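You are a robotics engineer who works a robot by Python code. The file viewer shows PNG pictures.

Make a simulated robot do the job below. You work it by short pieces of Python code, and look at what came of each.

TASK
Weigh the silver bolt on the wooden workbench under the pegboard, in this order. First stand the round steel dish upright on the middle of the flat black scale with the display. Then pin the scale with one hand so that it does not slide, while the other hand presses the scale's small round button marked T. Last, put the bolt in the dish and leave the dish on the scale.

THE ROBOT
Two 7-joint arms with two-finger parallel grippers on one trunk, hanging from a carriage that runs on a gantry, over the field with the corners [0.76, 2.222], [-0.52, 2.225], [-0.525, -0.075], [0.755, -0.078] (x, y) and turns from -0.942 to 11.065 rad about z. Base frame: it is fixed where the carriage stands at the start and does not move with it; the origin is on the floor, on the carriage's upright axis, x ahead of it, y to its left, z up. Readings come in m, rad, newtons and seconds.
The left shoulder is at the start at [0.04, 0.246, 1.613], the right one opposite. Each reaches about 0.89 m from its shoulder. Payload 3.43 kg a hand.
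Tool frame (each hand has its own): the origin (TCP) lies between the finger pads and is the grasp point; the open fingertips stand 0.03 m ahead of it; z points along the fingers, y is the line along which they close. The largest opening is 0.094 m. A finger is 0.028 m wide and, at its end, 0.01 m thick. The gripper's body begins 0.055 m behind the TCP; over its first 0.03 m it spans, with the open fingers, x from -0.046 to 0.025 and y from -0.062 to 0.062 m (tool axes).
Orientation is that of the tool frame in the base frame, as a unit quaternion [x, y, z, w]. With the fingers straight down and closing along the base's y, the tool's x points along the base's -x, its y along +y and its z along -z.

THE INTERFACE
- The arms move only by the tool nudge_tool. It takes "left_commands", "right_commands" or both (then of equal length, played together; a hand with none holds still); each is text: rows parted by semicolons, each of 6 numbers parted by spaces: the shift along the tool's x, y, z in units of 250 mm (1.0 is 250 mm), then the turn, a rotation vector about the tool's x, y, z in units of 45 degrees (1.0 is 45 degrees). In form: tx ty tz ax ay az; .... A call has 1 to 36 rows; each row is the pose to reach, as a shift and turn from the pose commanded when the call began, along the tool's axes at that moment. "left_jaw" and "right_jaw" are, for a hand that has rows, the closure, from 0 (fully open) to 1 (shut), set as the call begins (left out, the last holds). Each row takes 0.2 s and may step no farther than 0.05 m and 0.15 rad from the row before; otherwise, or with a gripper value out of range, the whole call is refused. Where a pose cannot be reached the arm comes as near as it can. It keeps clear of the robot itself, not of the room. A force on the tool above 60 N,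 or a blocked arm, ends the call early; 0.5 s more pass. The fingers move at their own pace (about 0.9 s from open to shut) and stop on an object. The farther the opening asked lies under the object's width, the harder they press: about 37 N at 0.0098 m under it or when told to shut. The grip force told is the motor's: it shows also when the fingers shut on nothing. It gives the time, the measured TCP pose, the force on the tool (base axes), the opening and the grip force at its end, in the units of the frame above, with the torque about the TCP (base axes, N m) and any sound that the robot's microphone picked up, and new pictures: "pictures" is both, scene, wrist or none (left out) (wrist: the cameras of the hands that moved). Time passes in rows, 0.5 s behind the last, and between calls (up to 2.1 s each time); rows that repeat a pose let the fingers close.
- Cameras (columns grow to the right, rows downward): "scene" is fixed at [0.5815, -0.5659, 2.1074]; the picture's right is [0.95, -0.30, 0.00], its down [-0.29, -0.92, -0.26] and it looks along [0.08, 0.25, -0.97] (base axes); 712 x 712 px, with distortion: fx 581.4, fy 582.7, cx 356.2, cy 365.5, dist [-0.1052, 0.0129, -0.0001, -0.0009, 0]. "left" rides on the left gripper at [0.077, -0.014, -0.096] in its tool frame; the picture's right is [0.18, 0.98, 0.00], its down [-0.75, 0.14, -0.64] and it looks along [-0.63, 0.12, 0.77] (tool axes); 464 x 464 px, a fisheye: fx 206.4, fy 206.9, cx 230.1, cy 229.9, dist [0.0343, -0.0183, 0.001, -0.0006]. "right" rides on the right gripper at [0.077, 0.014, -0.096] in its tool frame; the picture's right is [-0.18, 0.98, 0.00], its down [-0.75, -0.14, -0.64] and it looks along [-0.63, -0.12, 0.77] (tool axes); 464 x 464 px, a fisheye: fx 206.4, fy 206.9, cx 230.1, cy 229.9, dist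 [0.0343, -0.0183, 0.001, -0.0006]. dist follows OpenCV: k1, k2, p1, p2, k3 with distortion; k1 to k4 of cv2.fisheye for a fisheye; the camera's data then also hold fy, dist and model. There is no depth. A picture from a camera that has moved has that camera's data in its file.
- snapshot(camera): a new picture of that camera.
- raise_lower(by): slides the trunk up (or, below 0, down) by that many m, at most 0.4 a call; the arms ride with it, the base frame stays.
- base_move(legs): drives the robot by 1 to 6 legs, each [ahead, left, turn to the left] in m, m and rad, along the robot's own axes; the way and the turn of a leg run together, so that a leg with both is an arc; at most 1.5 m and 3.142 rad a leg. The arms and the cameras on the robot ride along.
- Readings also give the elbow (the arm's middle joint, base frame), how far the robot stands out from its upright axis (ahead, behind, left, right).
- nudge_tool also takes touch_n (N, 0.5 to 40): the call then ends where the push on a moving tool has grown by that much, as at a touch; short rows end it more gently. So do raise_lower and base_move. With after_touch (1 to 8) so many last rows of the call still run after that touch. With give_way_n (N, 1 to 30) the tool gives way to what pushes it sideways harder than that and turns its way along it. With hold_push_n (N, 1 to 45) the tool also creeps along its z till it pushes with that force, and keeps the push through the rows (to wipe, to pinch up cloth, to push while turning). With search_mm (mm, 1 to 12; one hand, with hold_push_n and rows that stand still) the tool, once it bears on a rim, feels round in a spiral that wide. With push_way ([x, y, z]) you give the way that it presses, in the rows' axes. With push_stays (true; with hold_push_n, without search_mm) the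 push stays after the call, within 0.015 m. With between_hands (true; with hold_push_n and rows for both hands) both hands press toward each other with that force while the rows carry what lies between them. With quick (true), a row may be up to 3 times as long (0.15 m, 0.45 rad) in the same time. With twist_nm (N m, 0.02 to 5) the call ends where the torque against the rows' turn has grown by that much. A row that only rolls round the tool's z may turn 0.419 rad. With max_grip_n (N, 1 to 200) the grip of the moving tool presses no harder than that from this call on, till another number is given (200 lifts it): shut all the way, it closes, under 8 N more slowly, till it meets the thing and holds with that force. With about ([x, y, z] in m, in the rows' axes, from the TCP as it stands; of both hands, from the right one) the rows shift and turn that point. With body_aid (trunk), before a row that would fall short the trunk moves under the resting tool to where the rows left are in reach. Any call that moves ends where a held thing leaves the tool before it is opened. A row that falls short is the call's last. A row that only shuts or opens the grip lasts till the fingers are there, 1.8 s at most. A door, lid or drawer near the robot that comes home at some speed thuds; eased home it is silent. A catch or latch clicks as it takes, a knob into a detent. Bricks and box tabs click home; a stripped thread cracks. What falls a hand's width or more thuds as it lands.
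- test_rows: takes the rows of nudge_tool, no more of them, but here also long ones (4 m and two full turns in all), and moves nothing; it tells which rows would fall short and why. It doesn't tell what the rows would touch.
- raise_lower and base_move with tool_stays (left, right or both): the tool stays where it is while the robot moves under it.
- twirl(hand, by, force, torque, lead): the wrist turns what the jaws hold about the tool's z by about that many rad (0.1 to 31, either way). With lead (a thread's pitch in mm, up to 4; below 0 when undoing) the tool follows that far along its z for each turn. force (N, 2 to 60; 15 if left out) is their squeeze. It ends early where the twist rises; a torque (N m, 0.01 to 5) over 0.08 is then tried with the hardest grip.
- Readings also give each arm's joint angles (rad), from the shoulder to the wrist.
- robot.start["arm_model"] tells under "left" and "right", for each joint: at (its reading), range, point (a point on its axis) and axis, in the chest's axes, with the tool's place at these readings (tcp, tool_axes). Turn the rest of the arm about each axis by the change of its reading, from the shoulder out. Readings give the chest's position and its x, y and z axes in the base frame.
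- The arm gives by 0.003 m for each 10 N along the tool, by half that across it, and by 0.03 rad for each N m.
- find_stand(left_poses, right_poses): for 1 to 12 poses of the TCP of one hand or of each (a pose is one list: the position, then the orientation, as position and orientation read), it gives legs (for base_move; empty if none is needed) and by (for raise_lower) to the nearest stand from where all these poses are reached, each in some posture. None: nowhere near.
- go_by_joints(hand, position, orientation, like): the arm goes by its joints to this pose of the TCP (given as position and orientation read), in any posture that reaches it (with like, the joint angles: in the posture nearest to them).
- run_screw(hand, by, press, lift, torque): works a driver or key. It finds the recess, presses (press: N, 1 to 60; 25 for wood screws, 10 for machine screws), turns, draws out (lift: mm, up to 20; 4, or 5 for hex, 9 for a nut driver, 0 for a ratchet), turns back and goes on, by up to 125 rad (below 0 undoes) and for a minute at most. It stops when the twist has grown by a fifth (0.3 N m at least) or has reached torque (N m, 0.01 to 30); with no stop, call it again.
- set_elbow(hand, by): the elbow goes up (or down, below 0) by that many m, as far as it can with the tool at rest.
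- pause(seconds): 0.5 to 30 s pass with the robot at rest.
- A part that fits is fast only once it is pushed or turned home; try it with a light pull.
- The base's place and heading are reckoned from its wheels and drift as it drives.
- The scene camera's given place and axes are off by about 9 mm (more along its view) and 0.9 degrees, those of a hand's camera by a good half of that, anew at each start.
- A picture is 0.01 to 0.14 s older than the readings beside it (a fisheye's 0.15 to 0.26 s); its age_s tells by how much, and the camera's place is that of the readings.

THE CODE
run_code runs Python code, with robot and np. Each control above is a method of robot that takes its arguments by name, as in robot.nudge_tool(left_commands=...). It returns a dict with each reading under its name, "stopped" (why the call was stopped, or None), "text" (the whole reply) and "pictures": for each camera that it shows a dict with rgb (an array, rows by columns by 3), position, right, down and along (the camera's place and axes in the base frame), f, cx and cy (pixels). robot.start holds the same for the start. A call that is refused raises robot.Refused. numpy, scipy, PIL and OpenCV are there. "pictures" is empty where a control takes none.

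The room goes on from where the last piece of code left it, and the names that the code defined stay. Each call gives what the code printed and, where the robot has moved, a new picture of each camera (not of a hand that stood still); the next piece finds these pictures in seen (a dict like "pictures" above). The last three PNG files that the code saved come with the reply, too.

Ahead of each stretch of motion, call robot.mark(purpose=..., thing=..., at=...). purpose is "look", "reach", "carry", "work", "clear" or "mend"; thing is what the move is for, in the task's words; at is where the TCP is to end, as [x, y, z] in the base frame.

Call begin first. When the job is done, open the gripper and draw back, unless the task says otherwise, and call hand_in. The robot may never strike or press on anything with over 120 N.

Request:
begin()

```text
The code runs in /workdir/runs/start0.
t: 0.0
left_position: [0.4621, -0.0414, 1.1951]
left_orientation: [0.001, 1.0, 0.0, 0.0]
left_contact_force: [0.5, 1.3, -0.8]
left_torque: [0.0, 0.02, 0.02]
left_width: 0.094
left_grasp_force: 0.1
left_joint angles: [0.38, -0.161, -0.723, 1.457, 0.459, -1.878, 0.288]
left_elbow: [0.1834, 0.1727, 1.3139]
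right_position: [0.2633, -0.2904, 1.1329]
right_orientation: [0.0, 1.0, 0.0, 0.0]
right_contact_force: [-0.4, -0.2, 0.2]
right_torque: [0.0, -0.01, -0.01]
right_width: 0.094
right_grasp_force: 0.1
right_joint angles: [-0.494, -0.065, 0.141, 2.215, 0.079, -1.717, -0.232]
right_elbow: [-0.0916, -0.2288, 1.3]
trunk travel left (down, up): [-0.766, 0.015]
robot x, y, heading: [-0.0003, 0.0007, 0.001]
stands out: [0.509, 0.16, 0.312, 0.353]
chest position: [-0.0004, 0.0004, 1.6136]
chest axes: [[1.0, 0.0, 0.0], [0.0, 1.0, 0.0], [0.0, 0.0, 1.0]]
at 0 s; pictures: scene, right, left
```

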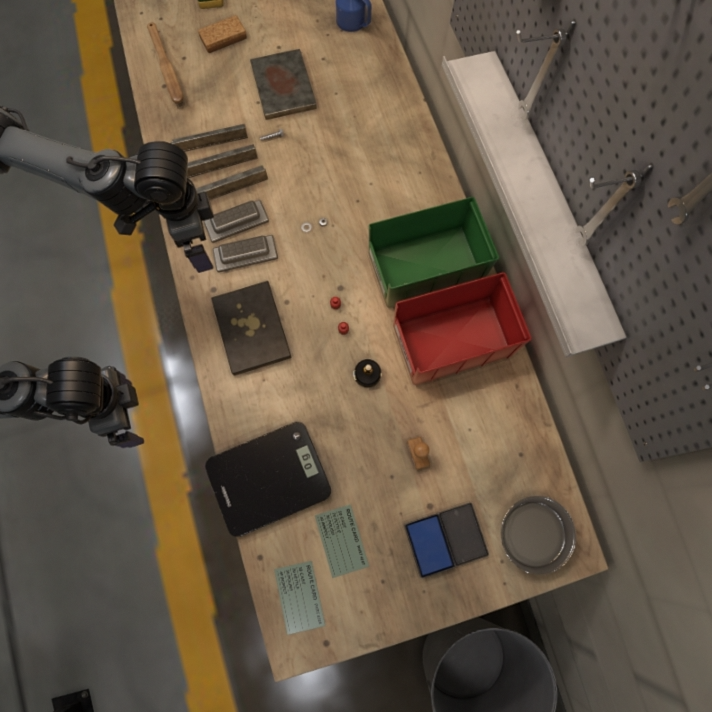

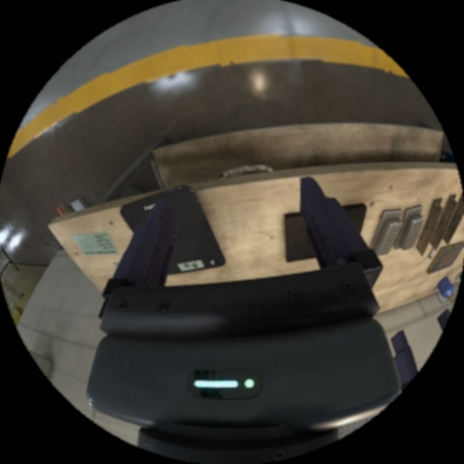

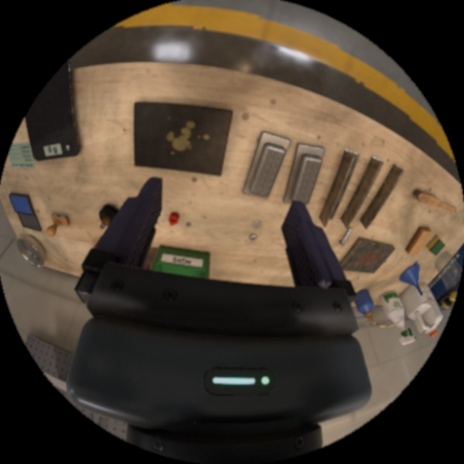

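```python
import numpy as np, cv2
from PIL import Image
S=robot.start
print(S.keys())
for k,v in S['pictures'].items():
    print(k,{a:(b if a!='rgb' else b.shape) for a,b in v.items()})
print(S['arm_model'])
def crop(img,x0,y0,x1,y1,s,name):
    im=Image.fromarray(img[y0:y1,x0:x1]).resize(((x1-x0)*s,(y1-y0)*s),Image.BICUBIC); im.save(name)
sc=S['pictures']['scene']['rgb']
crop(sc,190,400,350,560,6,'a.png')
crop(sc,480,470,610,600,7,'b.png')
crop(sc,230,100,350,250,6,'c.png')
```

```text
dict_keys(['stopped', 'text', 't', 'left_position', 'left_orientation', 'left_contact_force', 'left_torque', 'left_width', 'left_grasp_force', 'left_joint angles', 'left_elbow', 'right_position', 'right_orientation', 'right_contact_force', 'right_torque', 'right_width', 'right_grasp_force', 'right_joint angles', 'right_elbow', 'trunk travel left (down, up)', 'robot x, y, heading', 'stands out', 'chest position', 'chest axes', 'pictures', 'arm_model'])
scene {'position': array([ 0.5815, -0.5659,  2.1074]), 'right': array([ 0.955 , -0.2967,  0.    ]), 'down': array([-0.2864, -0.9218, -0.2613]), 'along': array([ 0.0775,  0.2496, -0.9653]), 'f': 581.4, 'cx': 356.2, 'cy': 365.5, 'fy': 582.7, 'dist': array([-1.052e-01,  1.290e-02, -1.000e-04, -9.000e-04,  0.000e+00]), 'model': 'radial', 'age_s': 0.057, 'rgb': (712, 712, 3)}
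right {'position': array([ 0.1865, -0.2752,  1.2275]), 'right': array([ 1.846e-01,  9.828e-01, -6.000e-04]), 'down': array([ 0.7548, -0.1413,  0.6406]), 'along': array([ 0.6295, -0.1187, -0.7679]), 'f': 206.4, 'cx': 230.1, 'cy': 229.9, 'fy': 206.9, 'dist': array([ 0.0343, -0.0183,  0.001 , -0.0006]), 'model': 'fisheye', 'age_s': 0.232, 'rgb': (464, 464, 3)}
left {'position': array([ 0.3858, -0.0568,  1.2915]), 'right': array([-0.1827,  0.9832,  0.001 ]), 'down': array([0.7535, 0.1393, 0.6425]), 'along': array([ 0.6316,  0.1181, -0.7663]), 'f': 206.4, 'cx': 230.1, 'cy': 229.9, 'fy': 206.9, 'dist': array([ 0.0343, -0.0183,  0.001 , -0.0006]), 'model': 'fisheye', 'age_s': 0.257, 'rgb': (464, 464, 3)}
{'left': {'at': [0.37978, -0.16109, -0.72326, 1.45752, 0.45902, -1.87745, 0.28763], 'range': [[-1.15192, 2.96706], [-0.40143, 2.56563], [-2.56563, 2.56563], [0.03491, 2.51327], [-1.46608, 1.46608], [-2.00713, 2.00713], [-3.00197, 3.00197]], 'point': [[0.04, 0.1732, 0.0], [0.04, 0.2462, 0.0], [0.0772, 0.2299, -0.0932], [0.1845, 0.1714, -0.2988], [0.39, -0.0201, -0.252], [0.4615, -0.0412, -0.2284], [0.4615, -0.0412, -0.2834]], 'axis': [[0.0, -1.0, 0.0], [0.9287, 0.0, 0.3708], [-0.366, 0.1604, 0.9167], [-0.6592, -0.74, -0.1337], [-0.2894, 0.0856, 0.9534], [-0.2836, -0.959, 0.0001], [0.0, 0.0001, 1.0]], 'slides': [False, False, False, False, False, False, False], 'tcp': [0.4615, -0.0413, -0.4184], 'tool_axes': [[-1.0, -0.0002, 0.0], [-0.0002, 1.0, -0.0001], [0.0, -0.0001, -1.0]]}, 'right': {'at': [-0.49393, -0.0637, 0.14155, 2.2143, 0.07784, -1.71705, -0.23178], 'range': [[-1.15192, 2.96706], [-0.40143, 2.56563], [-2.56563, 2.56563], [0.03491, 2.51327], [-1.46608, 1.46608], [-2.00713, 2.00713], [-3.00197, 3.00197]], 'point': [[0.04, -0.1732, 0.0], [0.04, -0.2462, 0.0], [-0.0081, -0.2397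, -0.0893], [-0.0932, -0.229, -0.3126], [0.188, -0.2727, -0.3024], [0.2633, -0.2905, -0.291], [0.2633, -0.2905, -0.346]], 'axis': [[0.0, -1.0, 0.0], [-0.8804, 0.0, 0.4742], [-0.4732, 0.0637, -0.8786], [-0.1541, -0.988, 0.0114], [0.1419, -0.0335, -0.9893], [-0.2297, -0.9733, 0.0], [0.0001, 0.0, -1.0]], 'slides': [False, False, False, False, False, False, False], 'tcp': [0.2633, -0.2905, -0.481], 'tool_axes': [[-1.0, 0.0, -0.0001], [0.0, 1.0, 0.0], [0.0001, 0.0, -1.0]]}}
at 0 s; pictures: a.png, b.png, c.png
```

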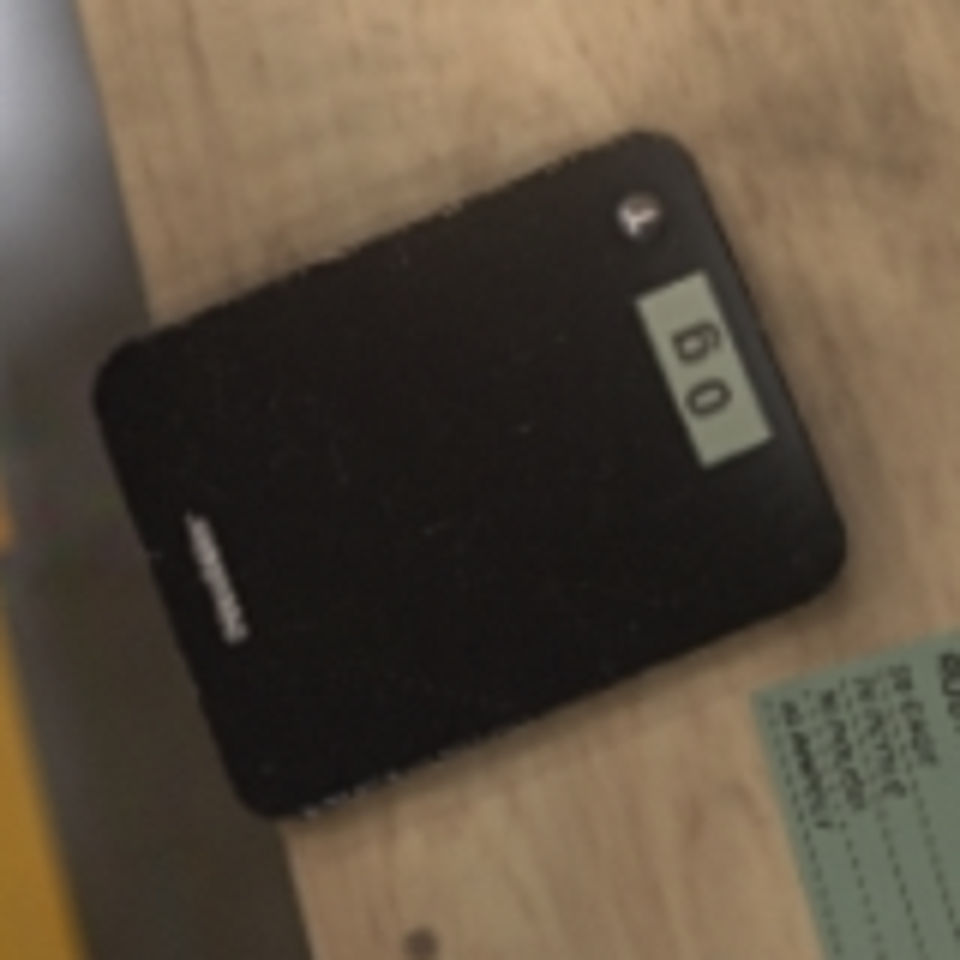

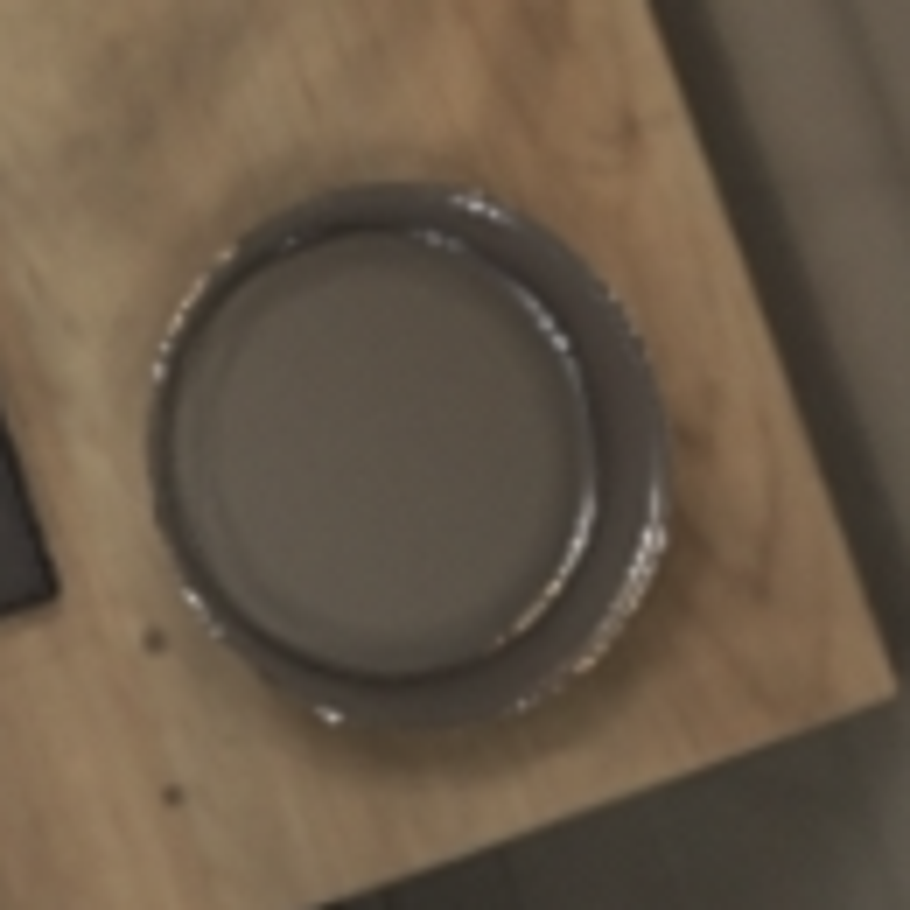

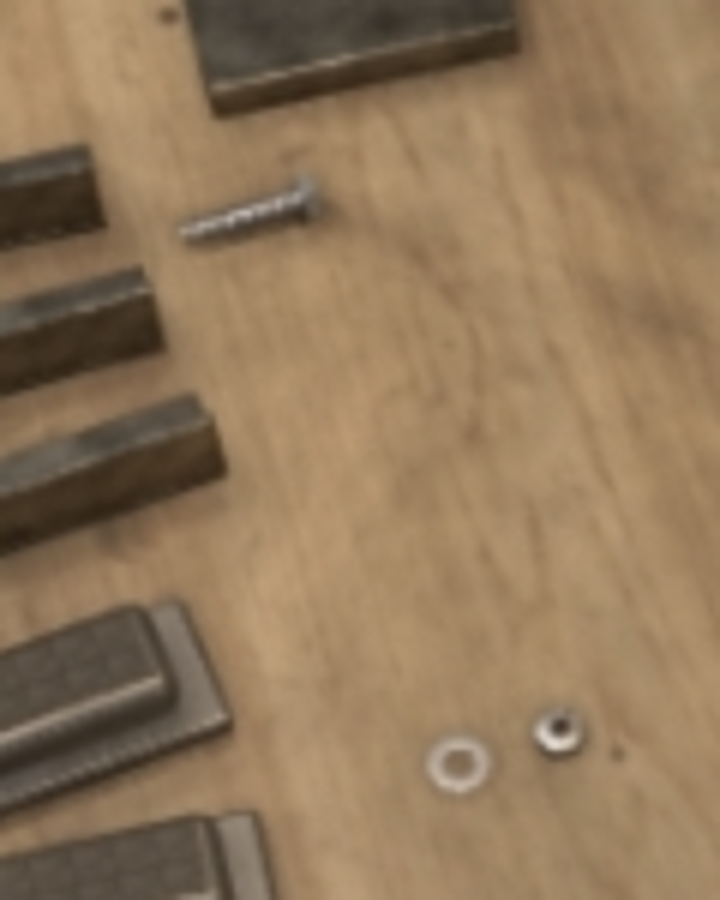

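```python
from scipy.spatial.transform import Rotation as Rot
def Kof(c): return np.array([[c['f'],0,c['cx']],[0,c['fy'],c['cy']],[0,0,1.]])
def ray(c,u,v):
    p=np.array([[[u,v]]],float)
    if c['model']=='fisheye':
        xd=(u-c['cx'])/c['f']; yd=(v-c['cy'])/c['fy']; td=np.hypot(xd,yd); k=c['dist']; t=td
        for i in range(30):
            f=t*(1+k[0]*t**2+k[1]*t**4+k[2]*t**6+k[3]*t**8)-td
            df=1+3*k[0]*t**2+5*k[1]*t**4+7*k[2]*t**6+9*k[3]*t**8
            t-=f/df
        d=np.array([np.sin(t)*xd/max(td,1e-9),np.sin(t)*yd/max(td,1e-9),np.cos(t)])
    else:
        n=cv2.undistortPointsIter(p,Kof(c),np.array(c['dist']),None,None,(3,50,1e-9))[0,0]
        d=np.array([n[0],n[1],1])
    w=d[0]*np.array(c['right'])+d[1]*np.array(c['down'])+d[2]*np.array(c['along'])
    return np.array(c['position']),w/np.linalg.norm(w)
def proj(c,P):
    P=np.atleast_2d(P)-c['position']
    X=np.stack([P@c['right'],P@c['down'],P@c['along']],1)
    if c['model']=='fisheye':
        r=np.hypot(X[:,0],X[:,1]); t=np.arctan2(r,X[:,2]); k=c['dist']
        td=t*(1+k[0]*t**2+k[1]*t**4+k[2]*t**6+k[3]*t**8)
        return np.stack([c['cx']+c['f']*td*X[:,0]/r,c['cy']+c['fy']*td*X[:,1]/r],1)
    return cv2.projectPoints(X,np.zeros(3),np.zeros(3),Kof(c),np.array(c['dist']))[0][:,0]
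def onz(c,u,v,z):
    o,d=ray(c,u,v); return o+d*(z-o[2])/d[2]
def tri(obs):
    A=np.zeros((3,3));b=np.zeros(3);R=[]
    for c,u,v in obs:
        o,d=ray(c,u,v);M=np.eye(3)-np.outer(d,d);A+=M;b+=M@o;R.append((o,M))
    P=np.linalg.solve(A,b); return P,[round(float(np.linalg.norm(M@(P-o))),4) for o,M in R]
P0=S['pictures']
crop(P0['left']['rgb'],0,60,240,300,5,'a.png')
crop(P0['left']['rgb'],224,100,464,340,5,'b.png')
crop(P0['right']['rgb'],30,150,270,330,5,'c.png')
np.set_printoptions(precision=4,suppress=True)
```

```text
at 0 s; pictures: a.png, b.png, c.png
```

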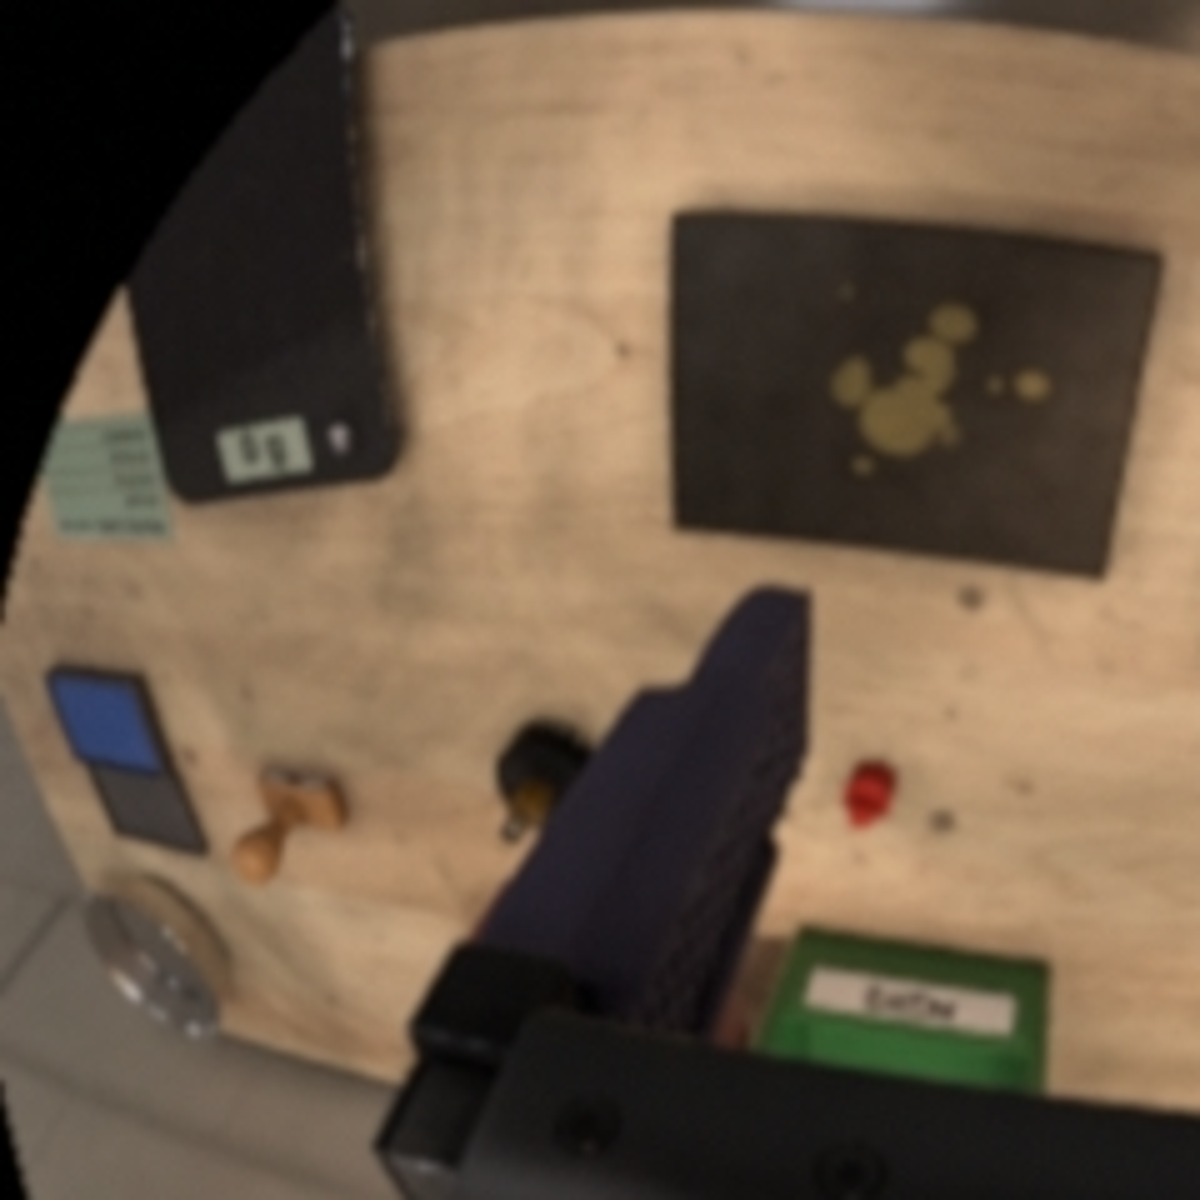

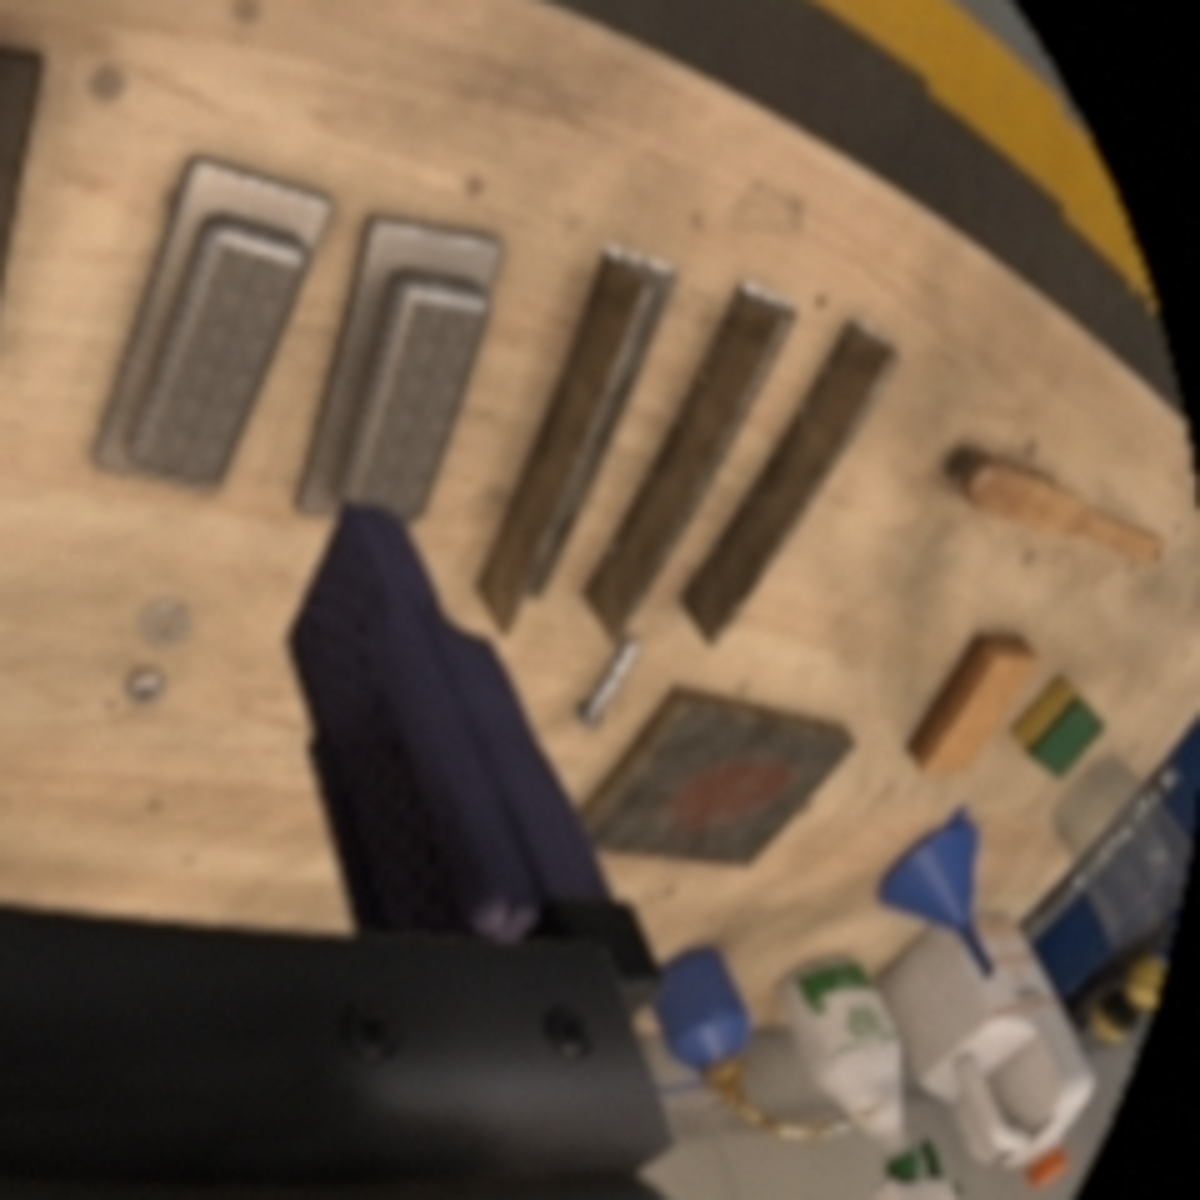

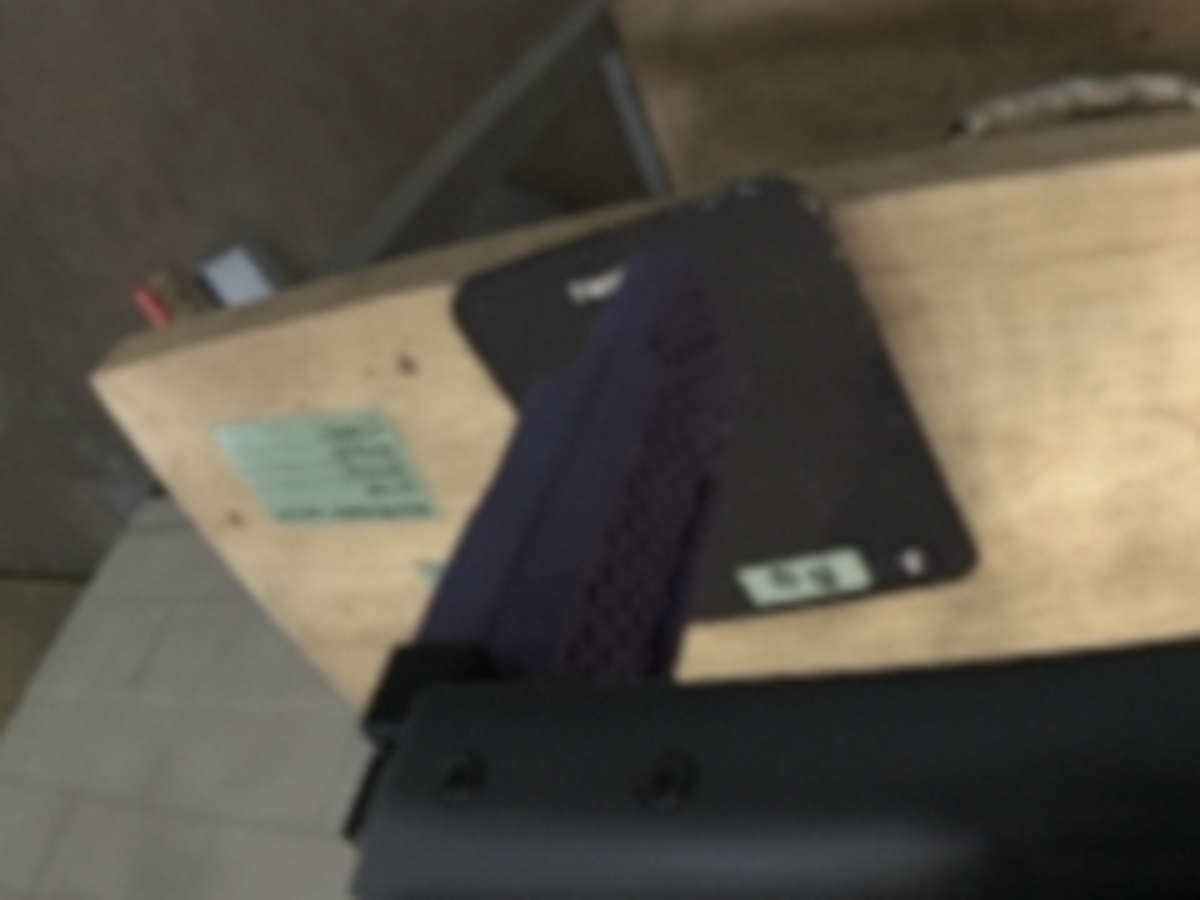

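```python
cs,cl,cr=P0['scene'],P0['left'],P0['right']
def cp(x,y,x0,y0,s): return (x0+(x+.5)/s-.5,y0+(y+.5)/s-.5)
sa=lambda x,y:(cs,*cp(x,y,190,400,6))
sb=lambda x,y:(cs,*cp(x,y,480,470,7))
sc_=lambda x,y:(cs,*cp(x,y,230,100,6))
la=lambda x,y:(cl,*cp(x,y,0,60,5))
lb=lambda x,y:(cl,*cp(x,y,224,100,5))
ra=lambda x,y:(cr,*cp(x,y,30,150,5))
print('T',tri([sa(638,216),la(339,438),ra(912,561)]),tri([la(339,438),ra(912,561)]))
print('disp',tri([sa(705,369),la(265,449),ra(804,578)]))
print('washer',tri([sc_(459,764),lb(166,620)]))
print('nut',tri([sc_(559,730),lb(146,684)]))
print('bolt tip',tri([sc_(182,235),lb(632,645)]))
print('bolt head',tri([sc_(312,200),lb(590,716)]))
print('knot',tri([sa(421,942),ra(405,364)]))
print('corner',tri([(cs,276,681),ra(90,378)]))
print('card',tri([(cs,288,635),ra(217,427)]))
print('dish rim c',tri([sb(410,456),la(153,965)]))
for z in (0.88,0.9,0.92):
    print(z,[onz(cs,u,v,z) for u,v in [(276,681),(608,569),(385,0),(115,0)]])
```

```text
T (array([ 0.5151, -0.3722,  0.9351]), [0.0054, 0.0055, 0.0072]) (array([ 0.5221, -0.3814,  0.9245]), [0.0036, 0.0036])
disp (array([ 0.5224, -0.4262,  0.9299]), [0.0039, 0.0047, 0.0058])
washer (array([0.6596, 0.0651, 0.9344]), [0.0124, 0.0124])
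nut (array([0.6993, 0.0669, 0.9338]), [0.0132, 0.0132])
bolt tip (array([0.6268, 0.3218, 0.9295]), [0.0177, 0.0177])
bolt head (array([0.6797, 0.325 , 0.9272]), [0.0165, 0.0165])
knot (array([ 0.3784, -0.5742,  0.9103]), [0.0002, 0.0002])
corner (array([ 0.3458, -0.8087,  0.9009]), [0.0021, 0.0021])
card (array([ 0.3932, -0.7319,  0.9013]), [0.0037, 0.0037])
dish rim c (array([ 0.9091, -0.6992,  0.95  ]), [0.0035, 0.0035])
0.88 [array([ 0.3397, -0.8139,  0.88  ]), array([ 1.0477, -0.8172,  0.88  ]), array([1.0685, 0.7299, 0.88  ]), array([0.3446, 0.9807, 0.88  ])]
0.9 [array([ 0.3437, -0.8099,  0.9   ]), array([ 1.0401, -0.8131,  0.9   ]), array([1.0605, 0.7088, 0.9   ]), array([0.3485, 0.9555, 0.9   ])]
0.92 [array([ 0.3476, -0.8058,  0.92  ]), array([ 1.0325, -0.809 ,  0.92  ]), array([1.0526, 0.6877, 0.92  ]), array([0.3523, 0.9303, 0.92  ])]
at 0 s; pictures: none, as the robot has not moved
```

```python
def avg(cam,n=6):
    ims=[]
    for i in range(n):
        r=robot.snapshot(camera=cam); c=r['pictures'][cam]; ims.append(c['rgb'].astype(float))
    c=dict(c); c['rgb']=np.clip(np.mean(ims,0),0,255).astype(np.uint8); c['t']=r.get('t'); return c
A0=avg('scene',4)
print(A0['t'])
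def gam(img,g=0.55): return (255*(img/255.)**g).astype(np.uint8)
crop(gam(A0['rgb']),190,400,350,560,6,'a.png')
crop(gam(A0['rgb']),60,130,300,470,3,'b.png')
crop(gam(A0['rgb'],0.7),400,0,712,712,2,'c.png')
def onx(c,u,v,x):
    o,d=ray(c,u,v); return o+d*(x-o[0])/d[0]
for x in (1.05,1.08,1.11):
    a=onx(cs,496,52,x);b=onx(cs,625,337,x)
    print(x,a,b,onz(cs,444,60,a[2]),onz(cs,568,354,b[2]))
```

```text
None
1.05 [1.05   0.113  1.3023] [ 1.05   -0.4324  1.288 ] [0.9548 0.1208 1.3023] [ 0.954  -0.4308  1.288 ]
1.08 [1.08   0.1565 1.2508] [ 1.08   -0.4238  1.2356] [0.9787 0.1648 1.2508] [ 0.9779 -0.4221  1.2356]
1.11 [1.11   0.2    1.1992] [ 1.11   -0.4153  1.1831] [1.0026 0.2087 1.1992] [ 1.0017 -0.4135  1.1831]
at 0 s; pictures: a.png, b.png, c.png
```

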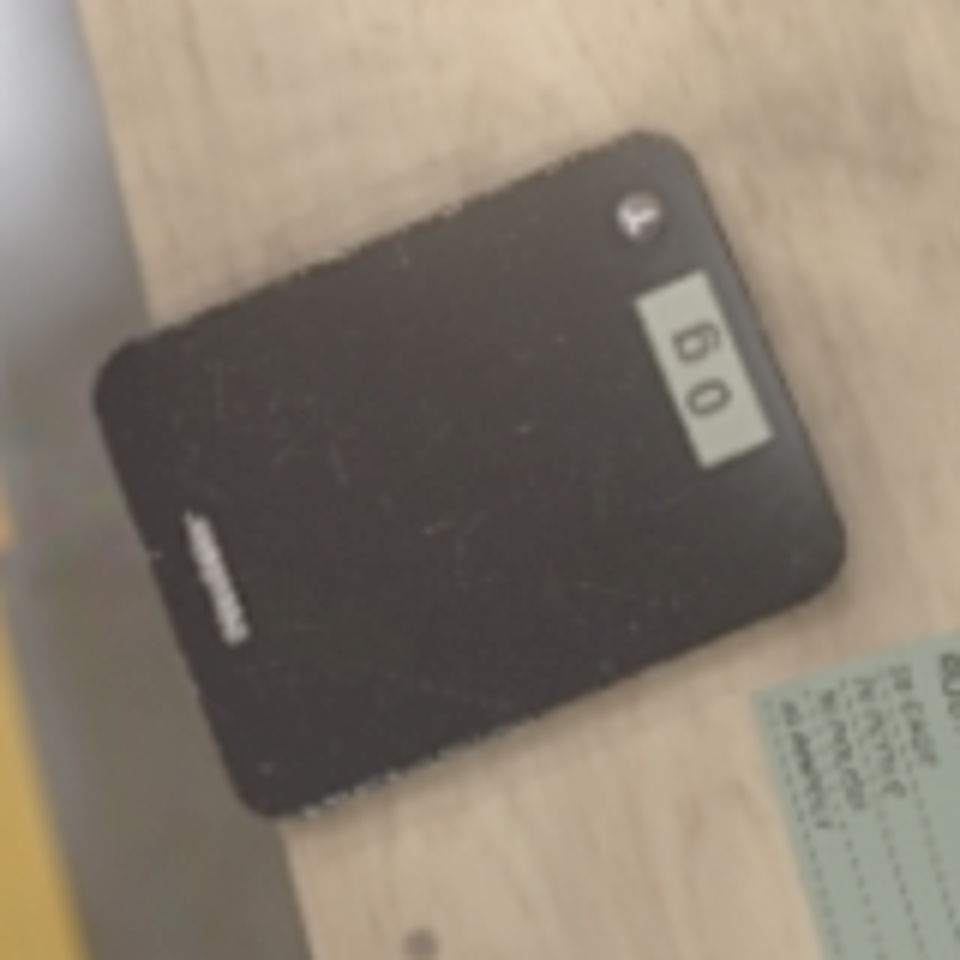

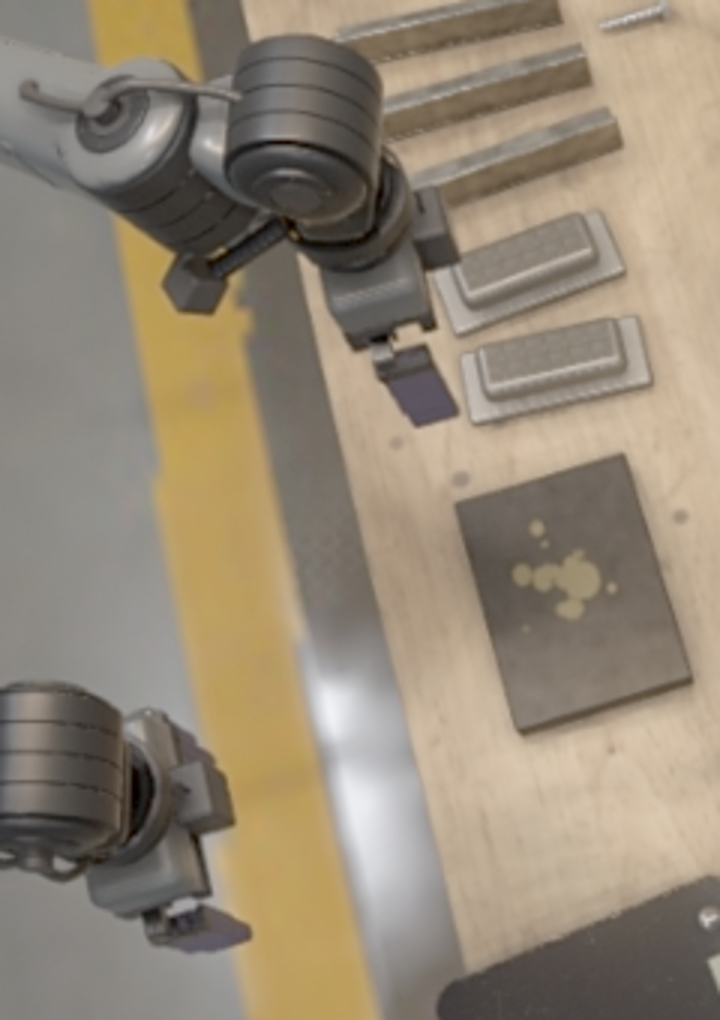

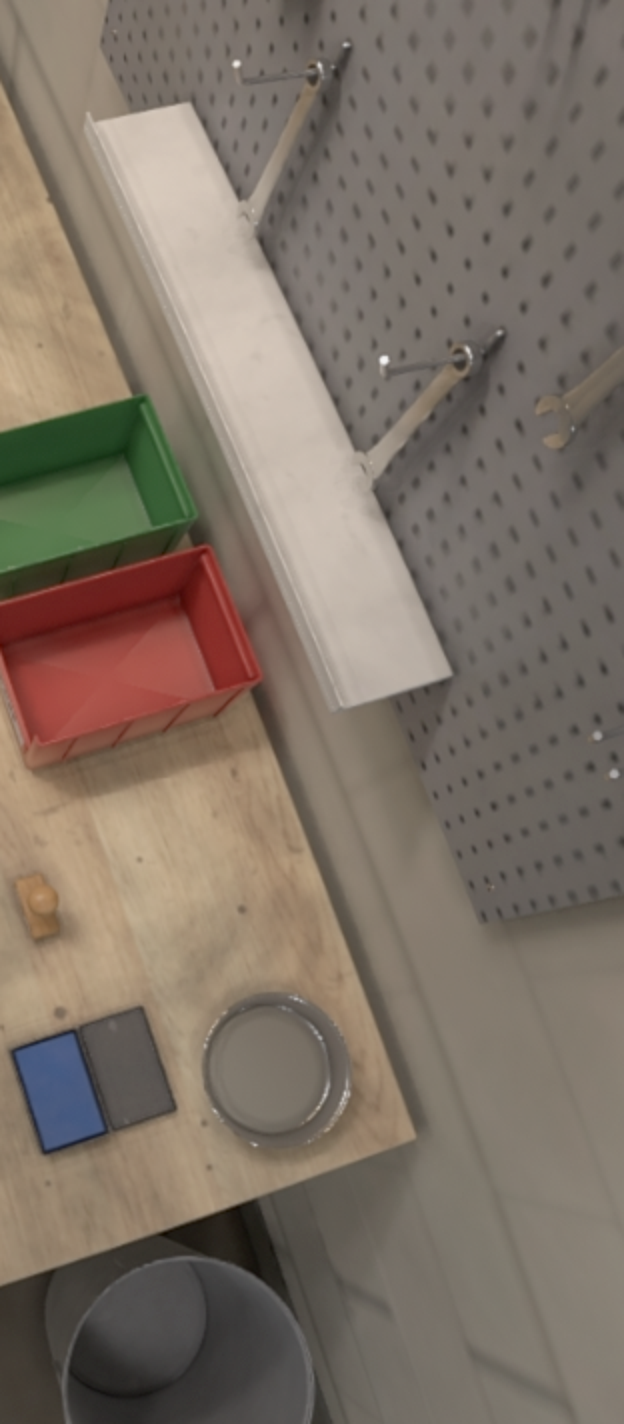

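```python
def ortho(c,xr,yr,z,res=0.001,g=0.7):
    # picture: up = +x, right = -y
    xs=np.arange(xr[1],xr[0],-res); ys=np.arange(yr[1],yr[0],-res)
    X,Y=np.meshgrid(xs,ys,indexing='ij')
    P=np.stack([X.ravel(),Y.ravel(),np.full(X.size,z)],1)
    uv=proj2(c,P).astype(np.float32)
    im=cv2.remap(c['rgb'],uv[:,0].reshape(X.shape),uv[:,1].reshape(X.shape),cv2.INTER_CUBIC)
    return gam(im,g)
def proj2(c,P):
    if c['model']=='fisheye': return proj(c,P)
    P=np.atleast_2d(P)-c['position']
    x=(P@c['right'])/(P@c['along']); y=(P@c['down'])/(P@c['along']); k=c['dist']; r2=x*x+y*y
    f=1+k[0]*r2+k[1]*r2**2+k[4]*r2**3
    xd=x*f+2*k[2]*x*y+k[3]*(r2+2*x*x); yd=y*f+k[2]*(r2+2*y*y)+2*k[3]*x*y
    return np.stack([c['cx']+c['f']*xd,c['cy']+c['fy']*yd],1)
def grid(im,xr,yr,res,step=0.1):
    im=im.copy()
    for x in np.arange(np.ceil(xr[0]/step)*step,xr[1],step):
        r=int(round((xr[1]-x)/res)); cv2.line(im,(0,r),(12,r),(0,255,255),1); cv2.putText(im,'%.2f'%x,(14,r+4),0,0.4,(0,255,255),1)
        for y in np.arange(np.ceil(yr[0]/step)*step,yr[1],step):
            q=int(round((yr[1]-y)/res)); cv2.drawMarker(im,(q,r),(0,255,255),0,7,1)
    for y in np.arange(np.ceil(yr[0]/step)*step,yr[1],step):
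        q=int(round((yr[1]-y)/res)); cv2.putText(im,'%.2f'%y,(q-15,12),0,0.4,(0,255,255),1)
    return im
AL=avg('left',3);AR=avg('right',3)
xr=(0.3,1.08);yr=(-0.85,0.55)
for c,n in((A0,'a'),(AL,'b'),(AR,'c')):
    Image.fromarray(grid(ortho(c,xr,yr,0.905),xr,yr,0.001)).save(n+'.png')
```

```text
at 0 s; pictures: a.png, b.png, c.png
```

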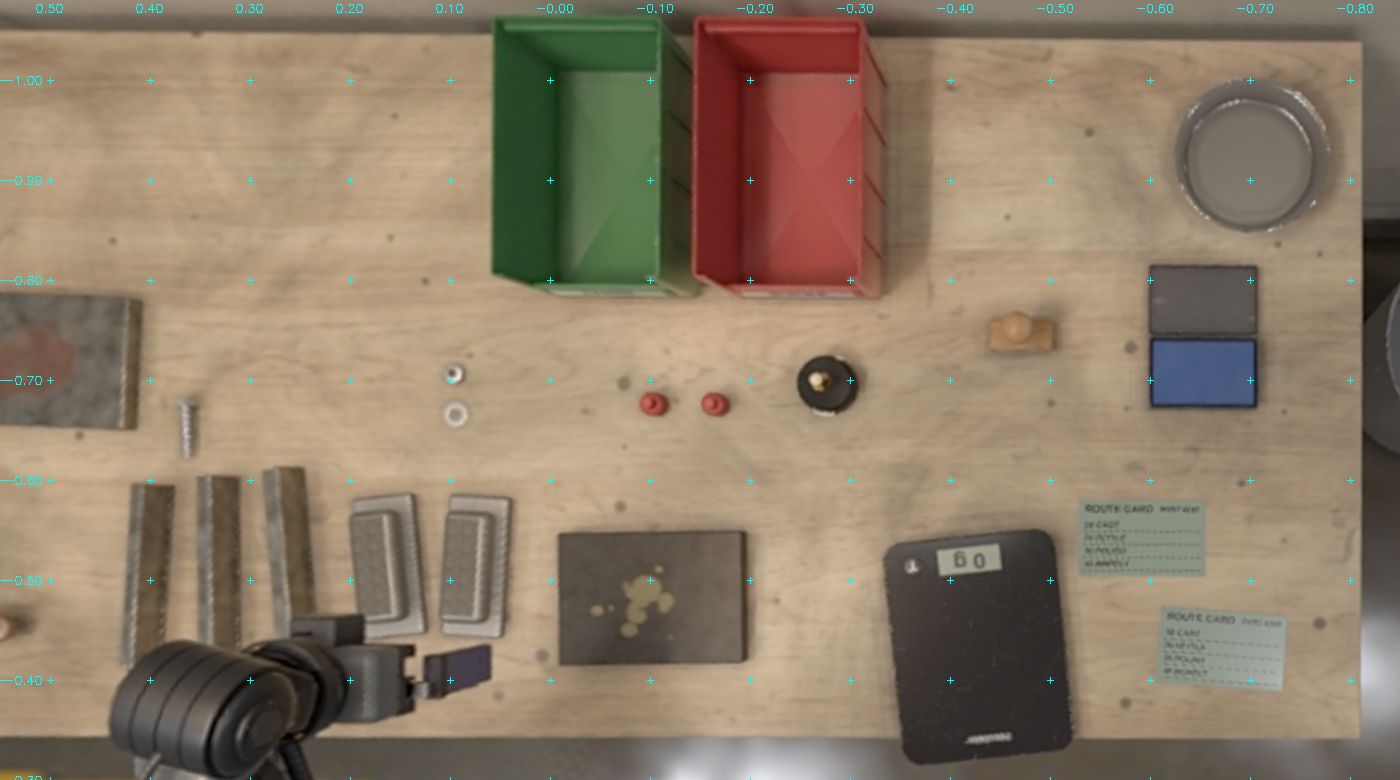

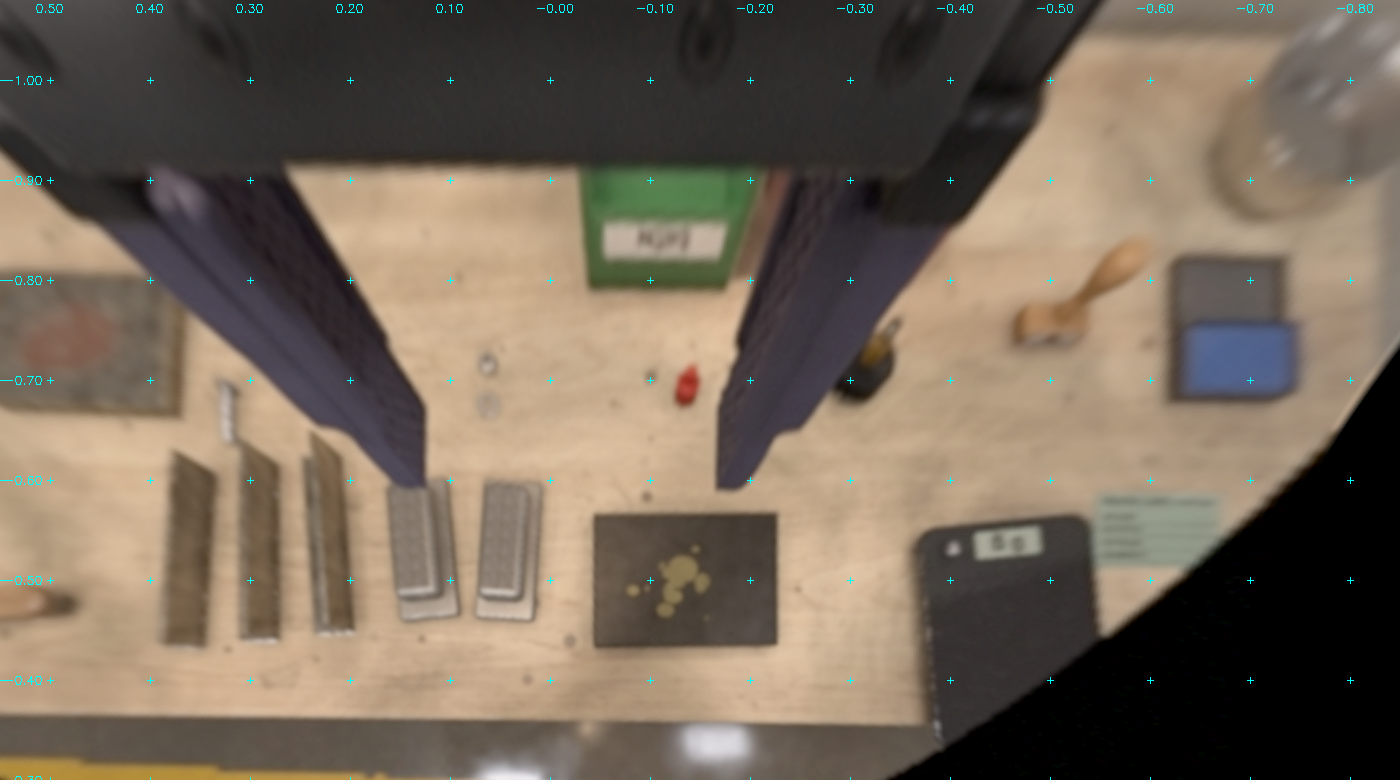

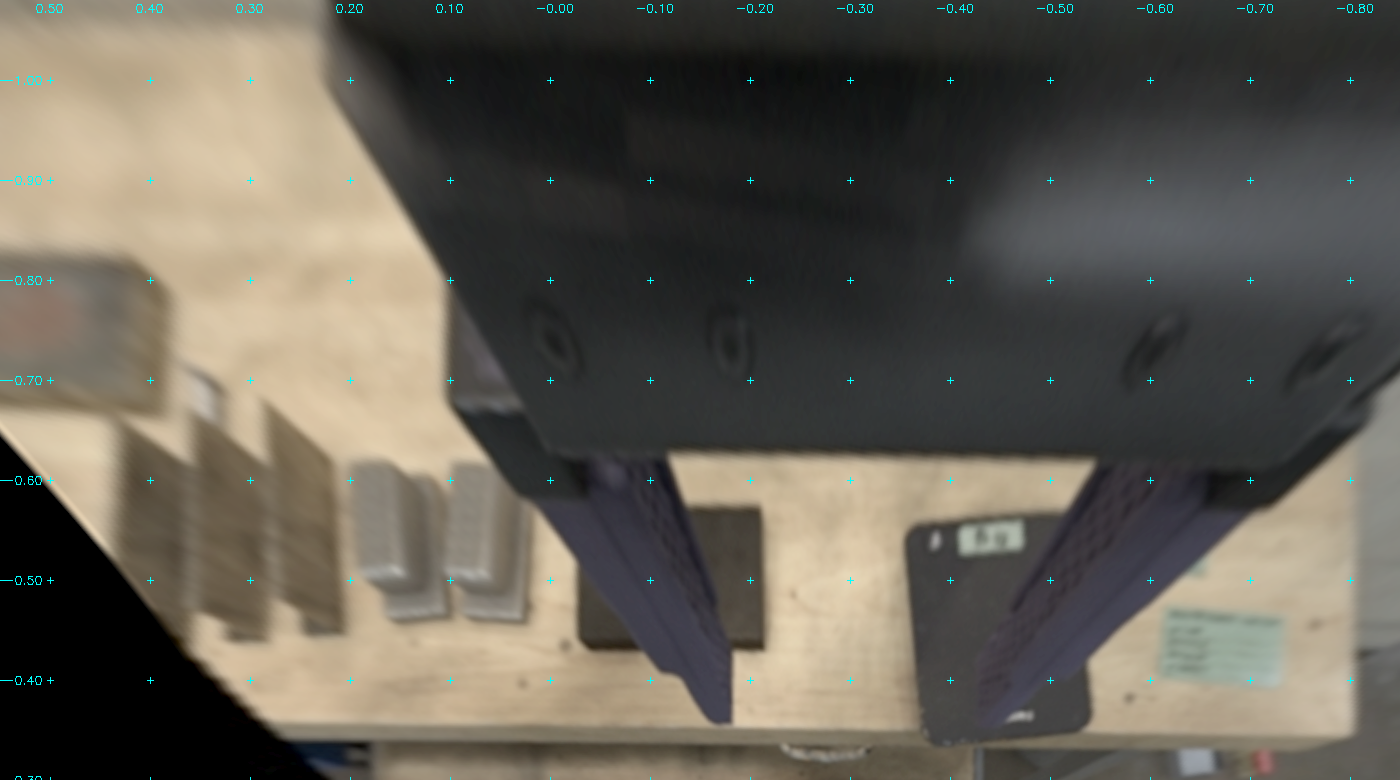

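```python
from scipy.optimize import least_squares
def o2uv(c,col,row,xr=(0.3,1.08),yr=(-0.85,0.55),z=0.905,res=0.001):
    return proj2(c,np.array([xr[1]-row*res,yr[1]-col*res,z]))[0]
cams0={'s':A0,'l':AL,'r':AR}
feats={ # name:(height above the bench or None, obs)
'A':(0,dict(s=(542,656),l=(570,641),r=(565,645))),
'B':(0,dict(s=(498,694),l=(527,679),r=(522,683))),
'C':(0,dict(s=(620,506),l=(646,496))),
'D':(0,dict(s=(623,383),l=(651,376))),
'W':(0.002,dict(s=(455,414),l=(488,405))),
'N':(0.005,dict(s=(455,374),l=(488,363))),
'E':(0,dict(s=(1125,703),r=(1129,698))),
'F':(0,dict(s=(1319,623),r=(1316,616))),
'c1':(0,dict(s=(1162,606),r=(1165,609))),
'c2':(0,dict(s=(1287,614),r=(1286,616))),
'c3':(0,dict(s=(1282,690),r=(1281,686))),
'c4':(0,dict(s=(1157,682),r=(1159,680))),
'd1':(0,dict(s=(1078,501),l=(1096,493))),
'd2':(0,dict(s=(1205,502),l=(1220,496))),
'G':(0,dict(l=(799,589),r=(796,594))),
'G2':(0,dict(l=(452,639),r=(446,642))),
'H':(0,dict(s=(1130,347),l=(1145,336))),
'cor':(0,dict(s=(1361,737),r=(1354,734))),
'T':(None,dict(s=(911,565),l=(953,547),r=(935,540))),
'disp':(None,dict(s=(969,559),l=(1008,542),r=(991,537))),
'btip':(None,dict(s=(187,457),l=(229,442))),
'bhead':(None,dict(s=(187,403),l=(226,385))),
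}
OBS=[] # (feature, camera key, mount key, u, v, sigma)
CAM=dict(cams0)
for n,(h,o) in feats.items():
    for k,(a,b) in o.items(): OBS.append((n,k,k,*o2uv(cams0[k],a,b),0.7))
FH={n:h for n,(h,o) in feats.items()}
def corr(c,p):
    B=np.stack([c['right'],c['down'],c['along']],1)
    B2=B@Rot.from_rotvec(p[3:]).as_matrix()
    d=dict(c); d['position']=np.array(c['position'])+B@p[:3]; d['right'],d['down'],d['along']=B2.T; return d
KNOWN=[('s','s',np.array([0.4621,-0.0414-0.055,1.165]),60+(437+.5)/3-.5,130+(420+.5)/3-.5,1.5)]
def BA(verbose=True):
    names=list(FH); mk=['s','l','r']
    x0=[0.]*18+[0.905]
    for n in names:
        ob=[(CAM[o[1]],o[3],o[4]) for o in OBS if o[0]==n]
        x0+=list(onz(*ob[0],0.905))
    sig={'s':[.005,.005,.009,.009,.009,.009],'l':[.003]*3+[.006]*3,'r':[.003]*3+[.006]*3}
    def res(x):
        M={k:x[6*i:6*i+6] for i,k in enumerate(mk)}; r=[]
        for k in mk: r+=list(M[k]/sig[k])
        P={n:x[19+3*i:22+3*i] for i,n in enumerate(names)}
        cc={}
        for n in names:
            if FH[n] is not None: r.append((P[n][2]-x[18]-FH[n])/0.0005)
        for n,k,m,u,v,s in OBS:
            if k not in cc: cc[k]=corr(CAM[k],M[m])
            r+=list((proj2(cc[k],P[n])[0]-[u,v])/s)
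        for k,m,Pk,u,v,s in KNOWN:
            r+=list((proj2(corr(CAM[k],M[m]),Pk)[0]-[u,v])/s)
        return np.array(r)
    sol=least_squares(res,np.array(x0),loss='soft_l1',f_scale=2,x_scale=0.01)
    x=sol.x; M={k:x[6*i:6*i+6] for i,k in enumerate(mk)}; P={n:x[19+3*i:22+3*i] for i,n in enumerate(names)}
    if verbose:
        print('cost',sol.cost,'n',len(sol.fun),'bench',x[18],'max',np.abs(sol.fun).max()); print(M)
        for n in names:
            if FH[n] is None: print(n,P[n])
    return M,P,x[18]
M,PP,ZB=BA()
Cs=corr(A0,M['s'])
print('finger',proj2(Cs,KNOWN[0][2]),KNOWN[0][3:5])
# dish: rim circle and floor circle
rim=[(410,181),(300,205),(200,290),(148,450),(185,600),(330,719),(420,732),(560,692),(660,545),(672,450),(620,300),(500,207)]
flo=[(380,230),(270,255),(190,350),(172,460),(215,600),(300,662),(390,682),(500,648),(585,545),(598,470),(562,340),(460,243)]
def circ(P):
    A=np.c_[2*P[:,0],2*P[:,1],np.ones(len(P))]; s=np.linalg.lstsq(A,(P[:,:2]**2).sum(1),rcond=None)[0]
    return s[:2],np.sqrt(s[2]+s[0]**2+s[1]**2)
for h in (0.03,0.04,0.05,0.06): print(h,circ(np.array([onz(Cs,*cp(x,y,480,470,7),ZB+h) for x,y in rim])))
print('floor',circ(np.array([onz(Cs,*cp(x,y,480,470,7),ZB+0.004) for x,y in flo])))
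```

```text
cost 13.198625002036842 n 134 bench 0.8995236278835456 max 2.0104979381481973
{'s': array([ 0.0008,  0.0018,  0.0098, -0.0128,  0.0108,  0.0005]), 'l': array([ 0.0025, -0.0006, -0.0014,  0.0017,  0.0044,  0.0013]), 'r': array([-0.0008,  0.0001, -0.0016, -0.0014, -0.0066, -0.0054])}
T [ 0.5248 -0.3836  0.9206]
disp [ 0.5307 -0.4393  0.9178]
btip [0.6333 0.324  0.9086]
bhead [0.6855 0.3206 0.914 ]
finger [[203.9712 269.4989]] (205.33333333333334, 269.66666666666663)
0.03 (array([ 0.9242, -0.7177]), np.float64(0.07582094265661038))
0.04 (array([ 0.9212, -0.7164]), np.float64(0.07517174324944191))
0.05 (array([ 0.9183, -0.7151]), np.float64(0.07452254384229148))
0.06 (array([ 0.9154, -0.7138]), np.float64(0.07387334443512954))
floor (array([ 0.9244, -0.7177]), np.float64(0.06372203841529177))
at 0 s; pictures: none, as the robot has not moved
```

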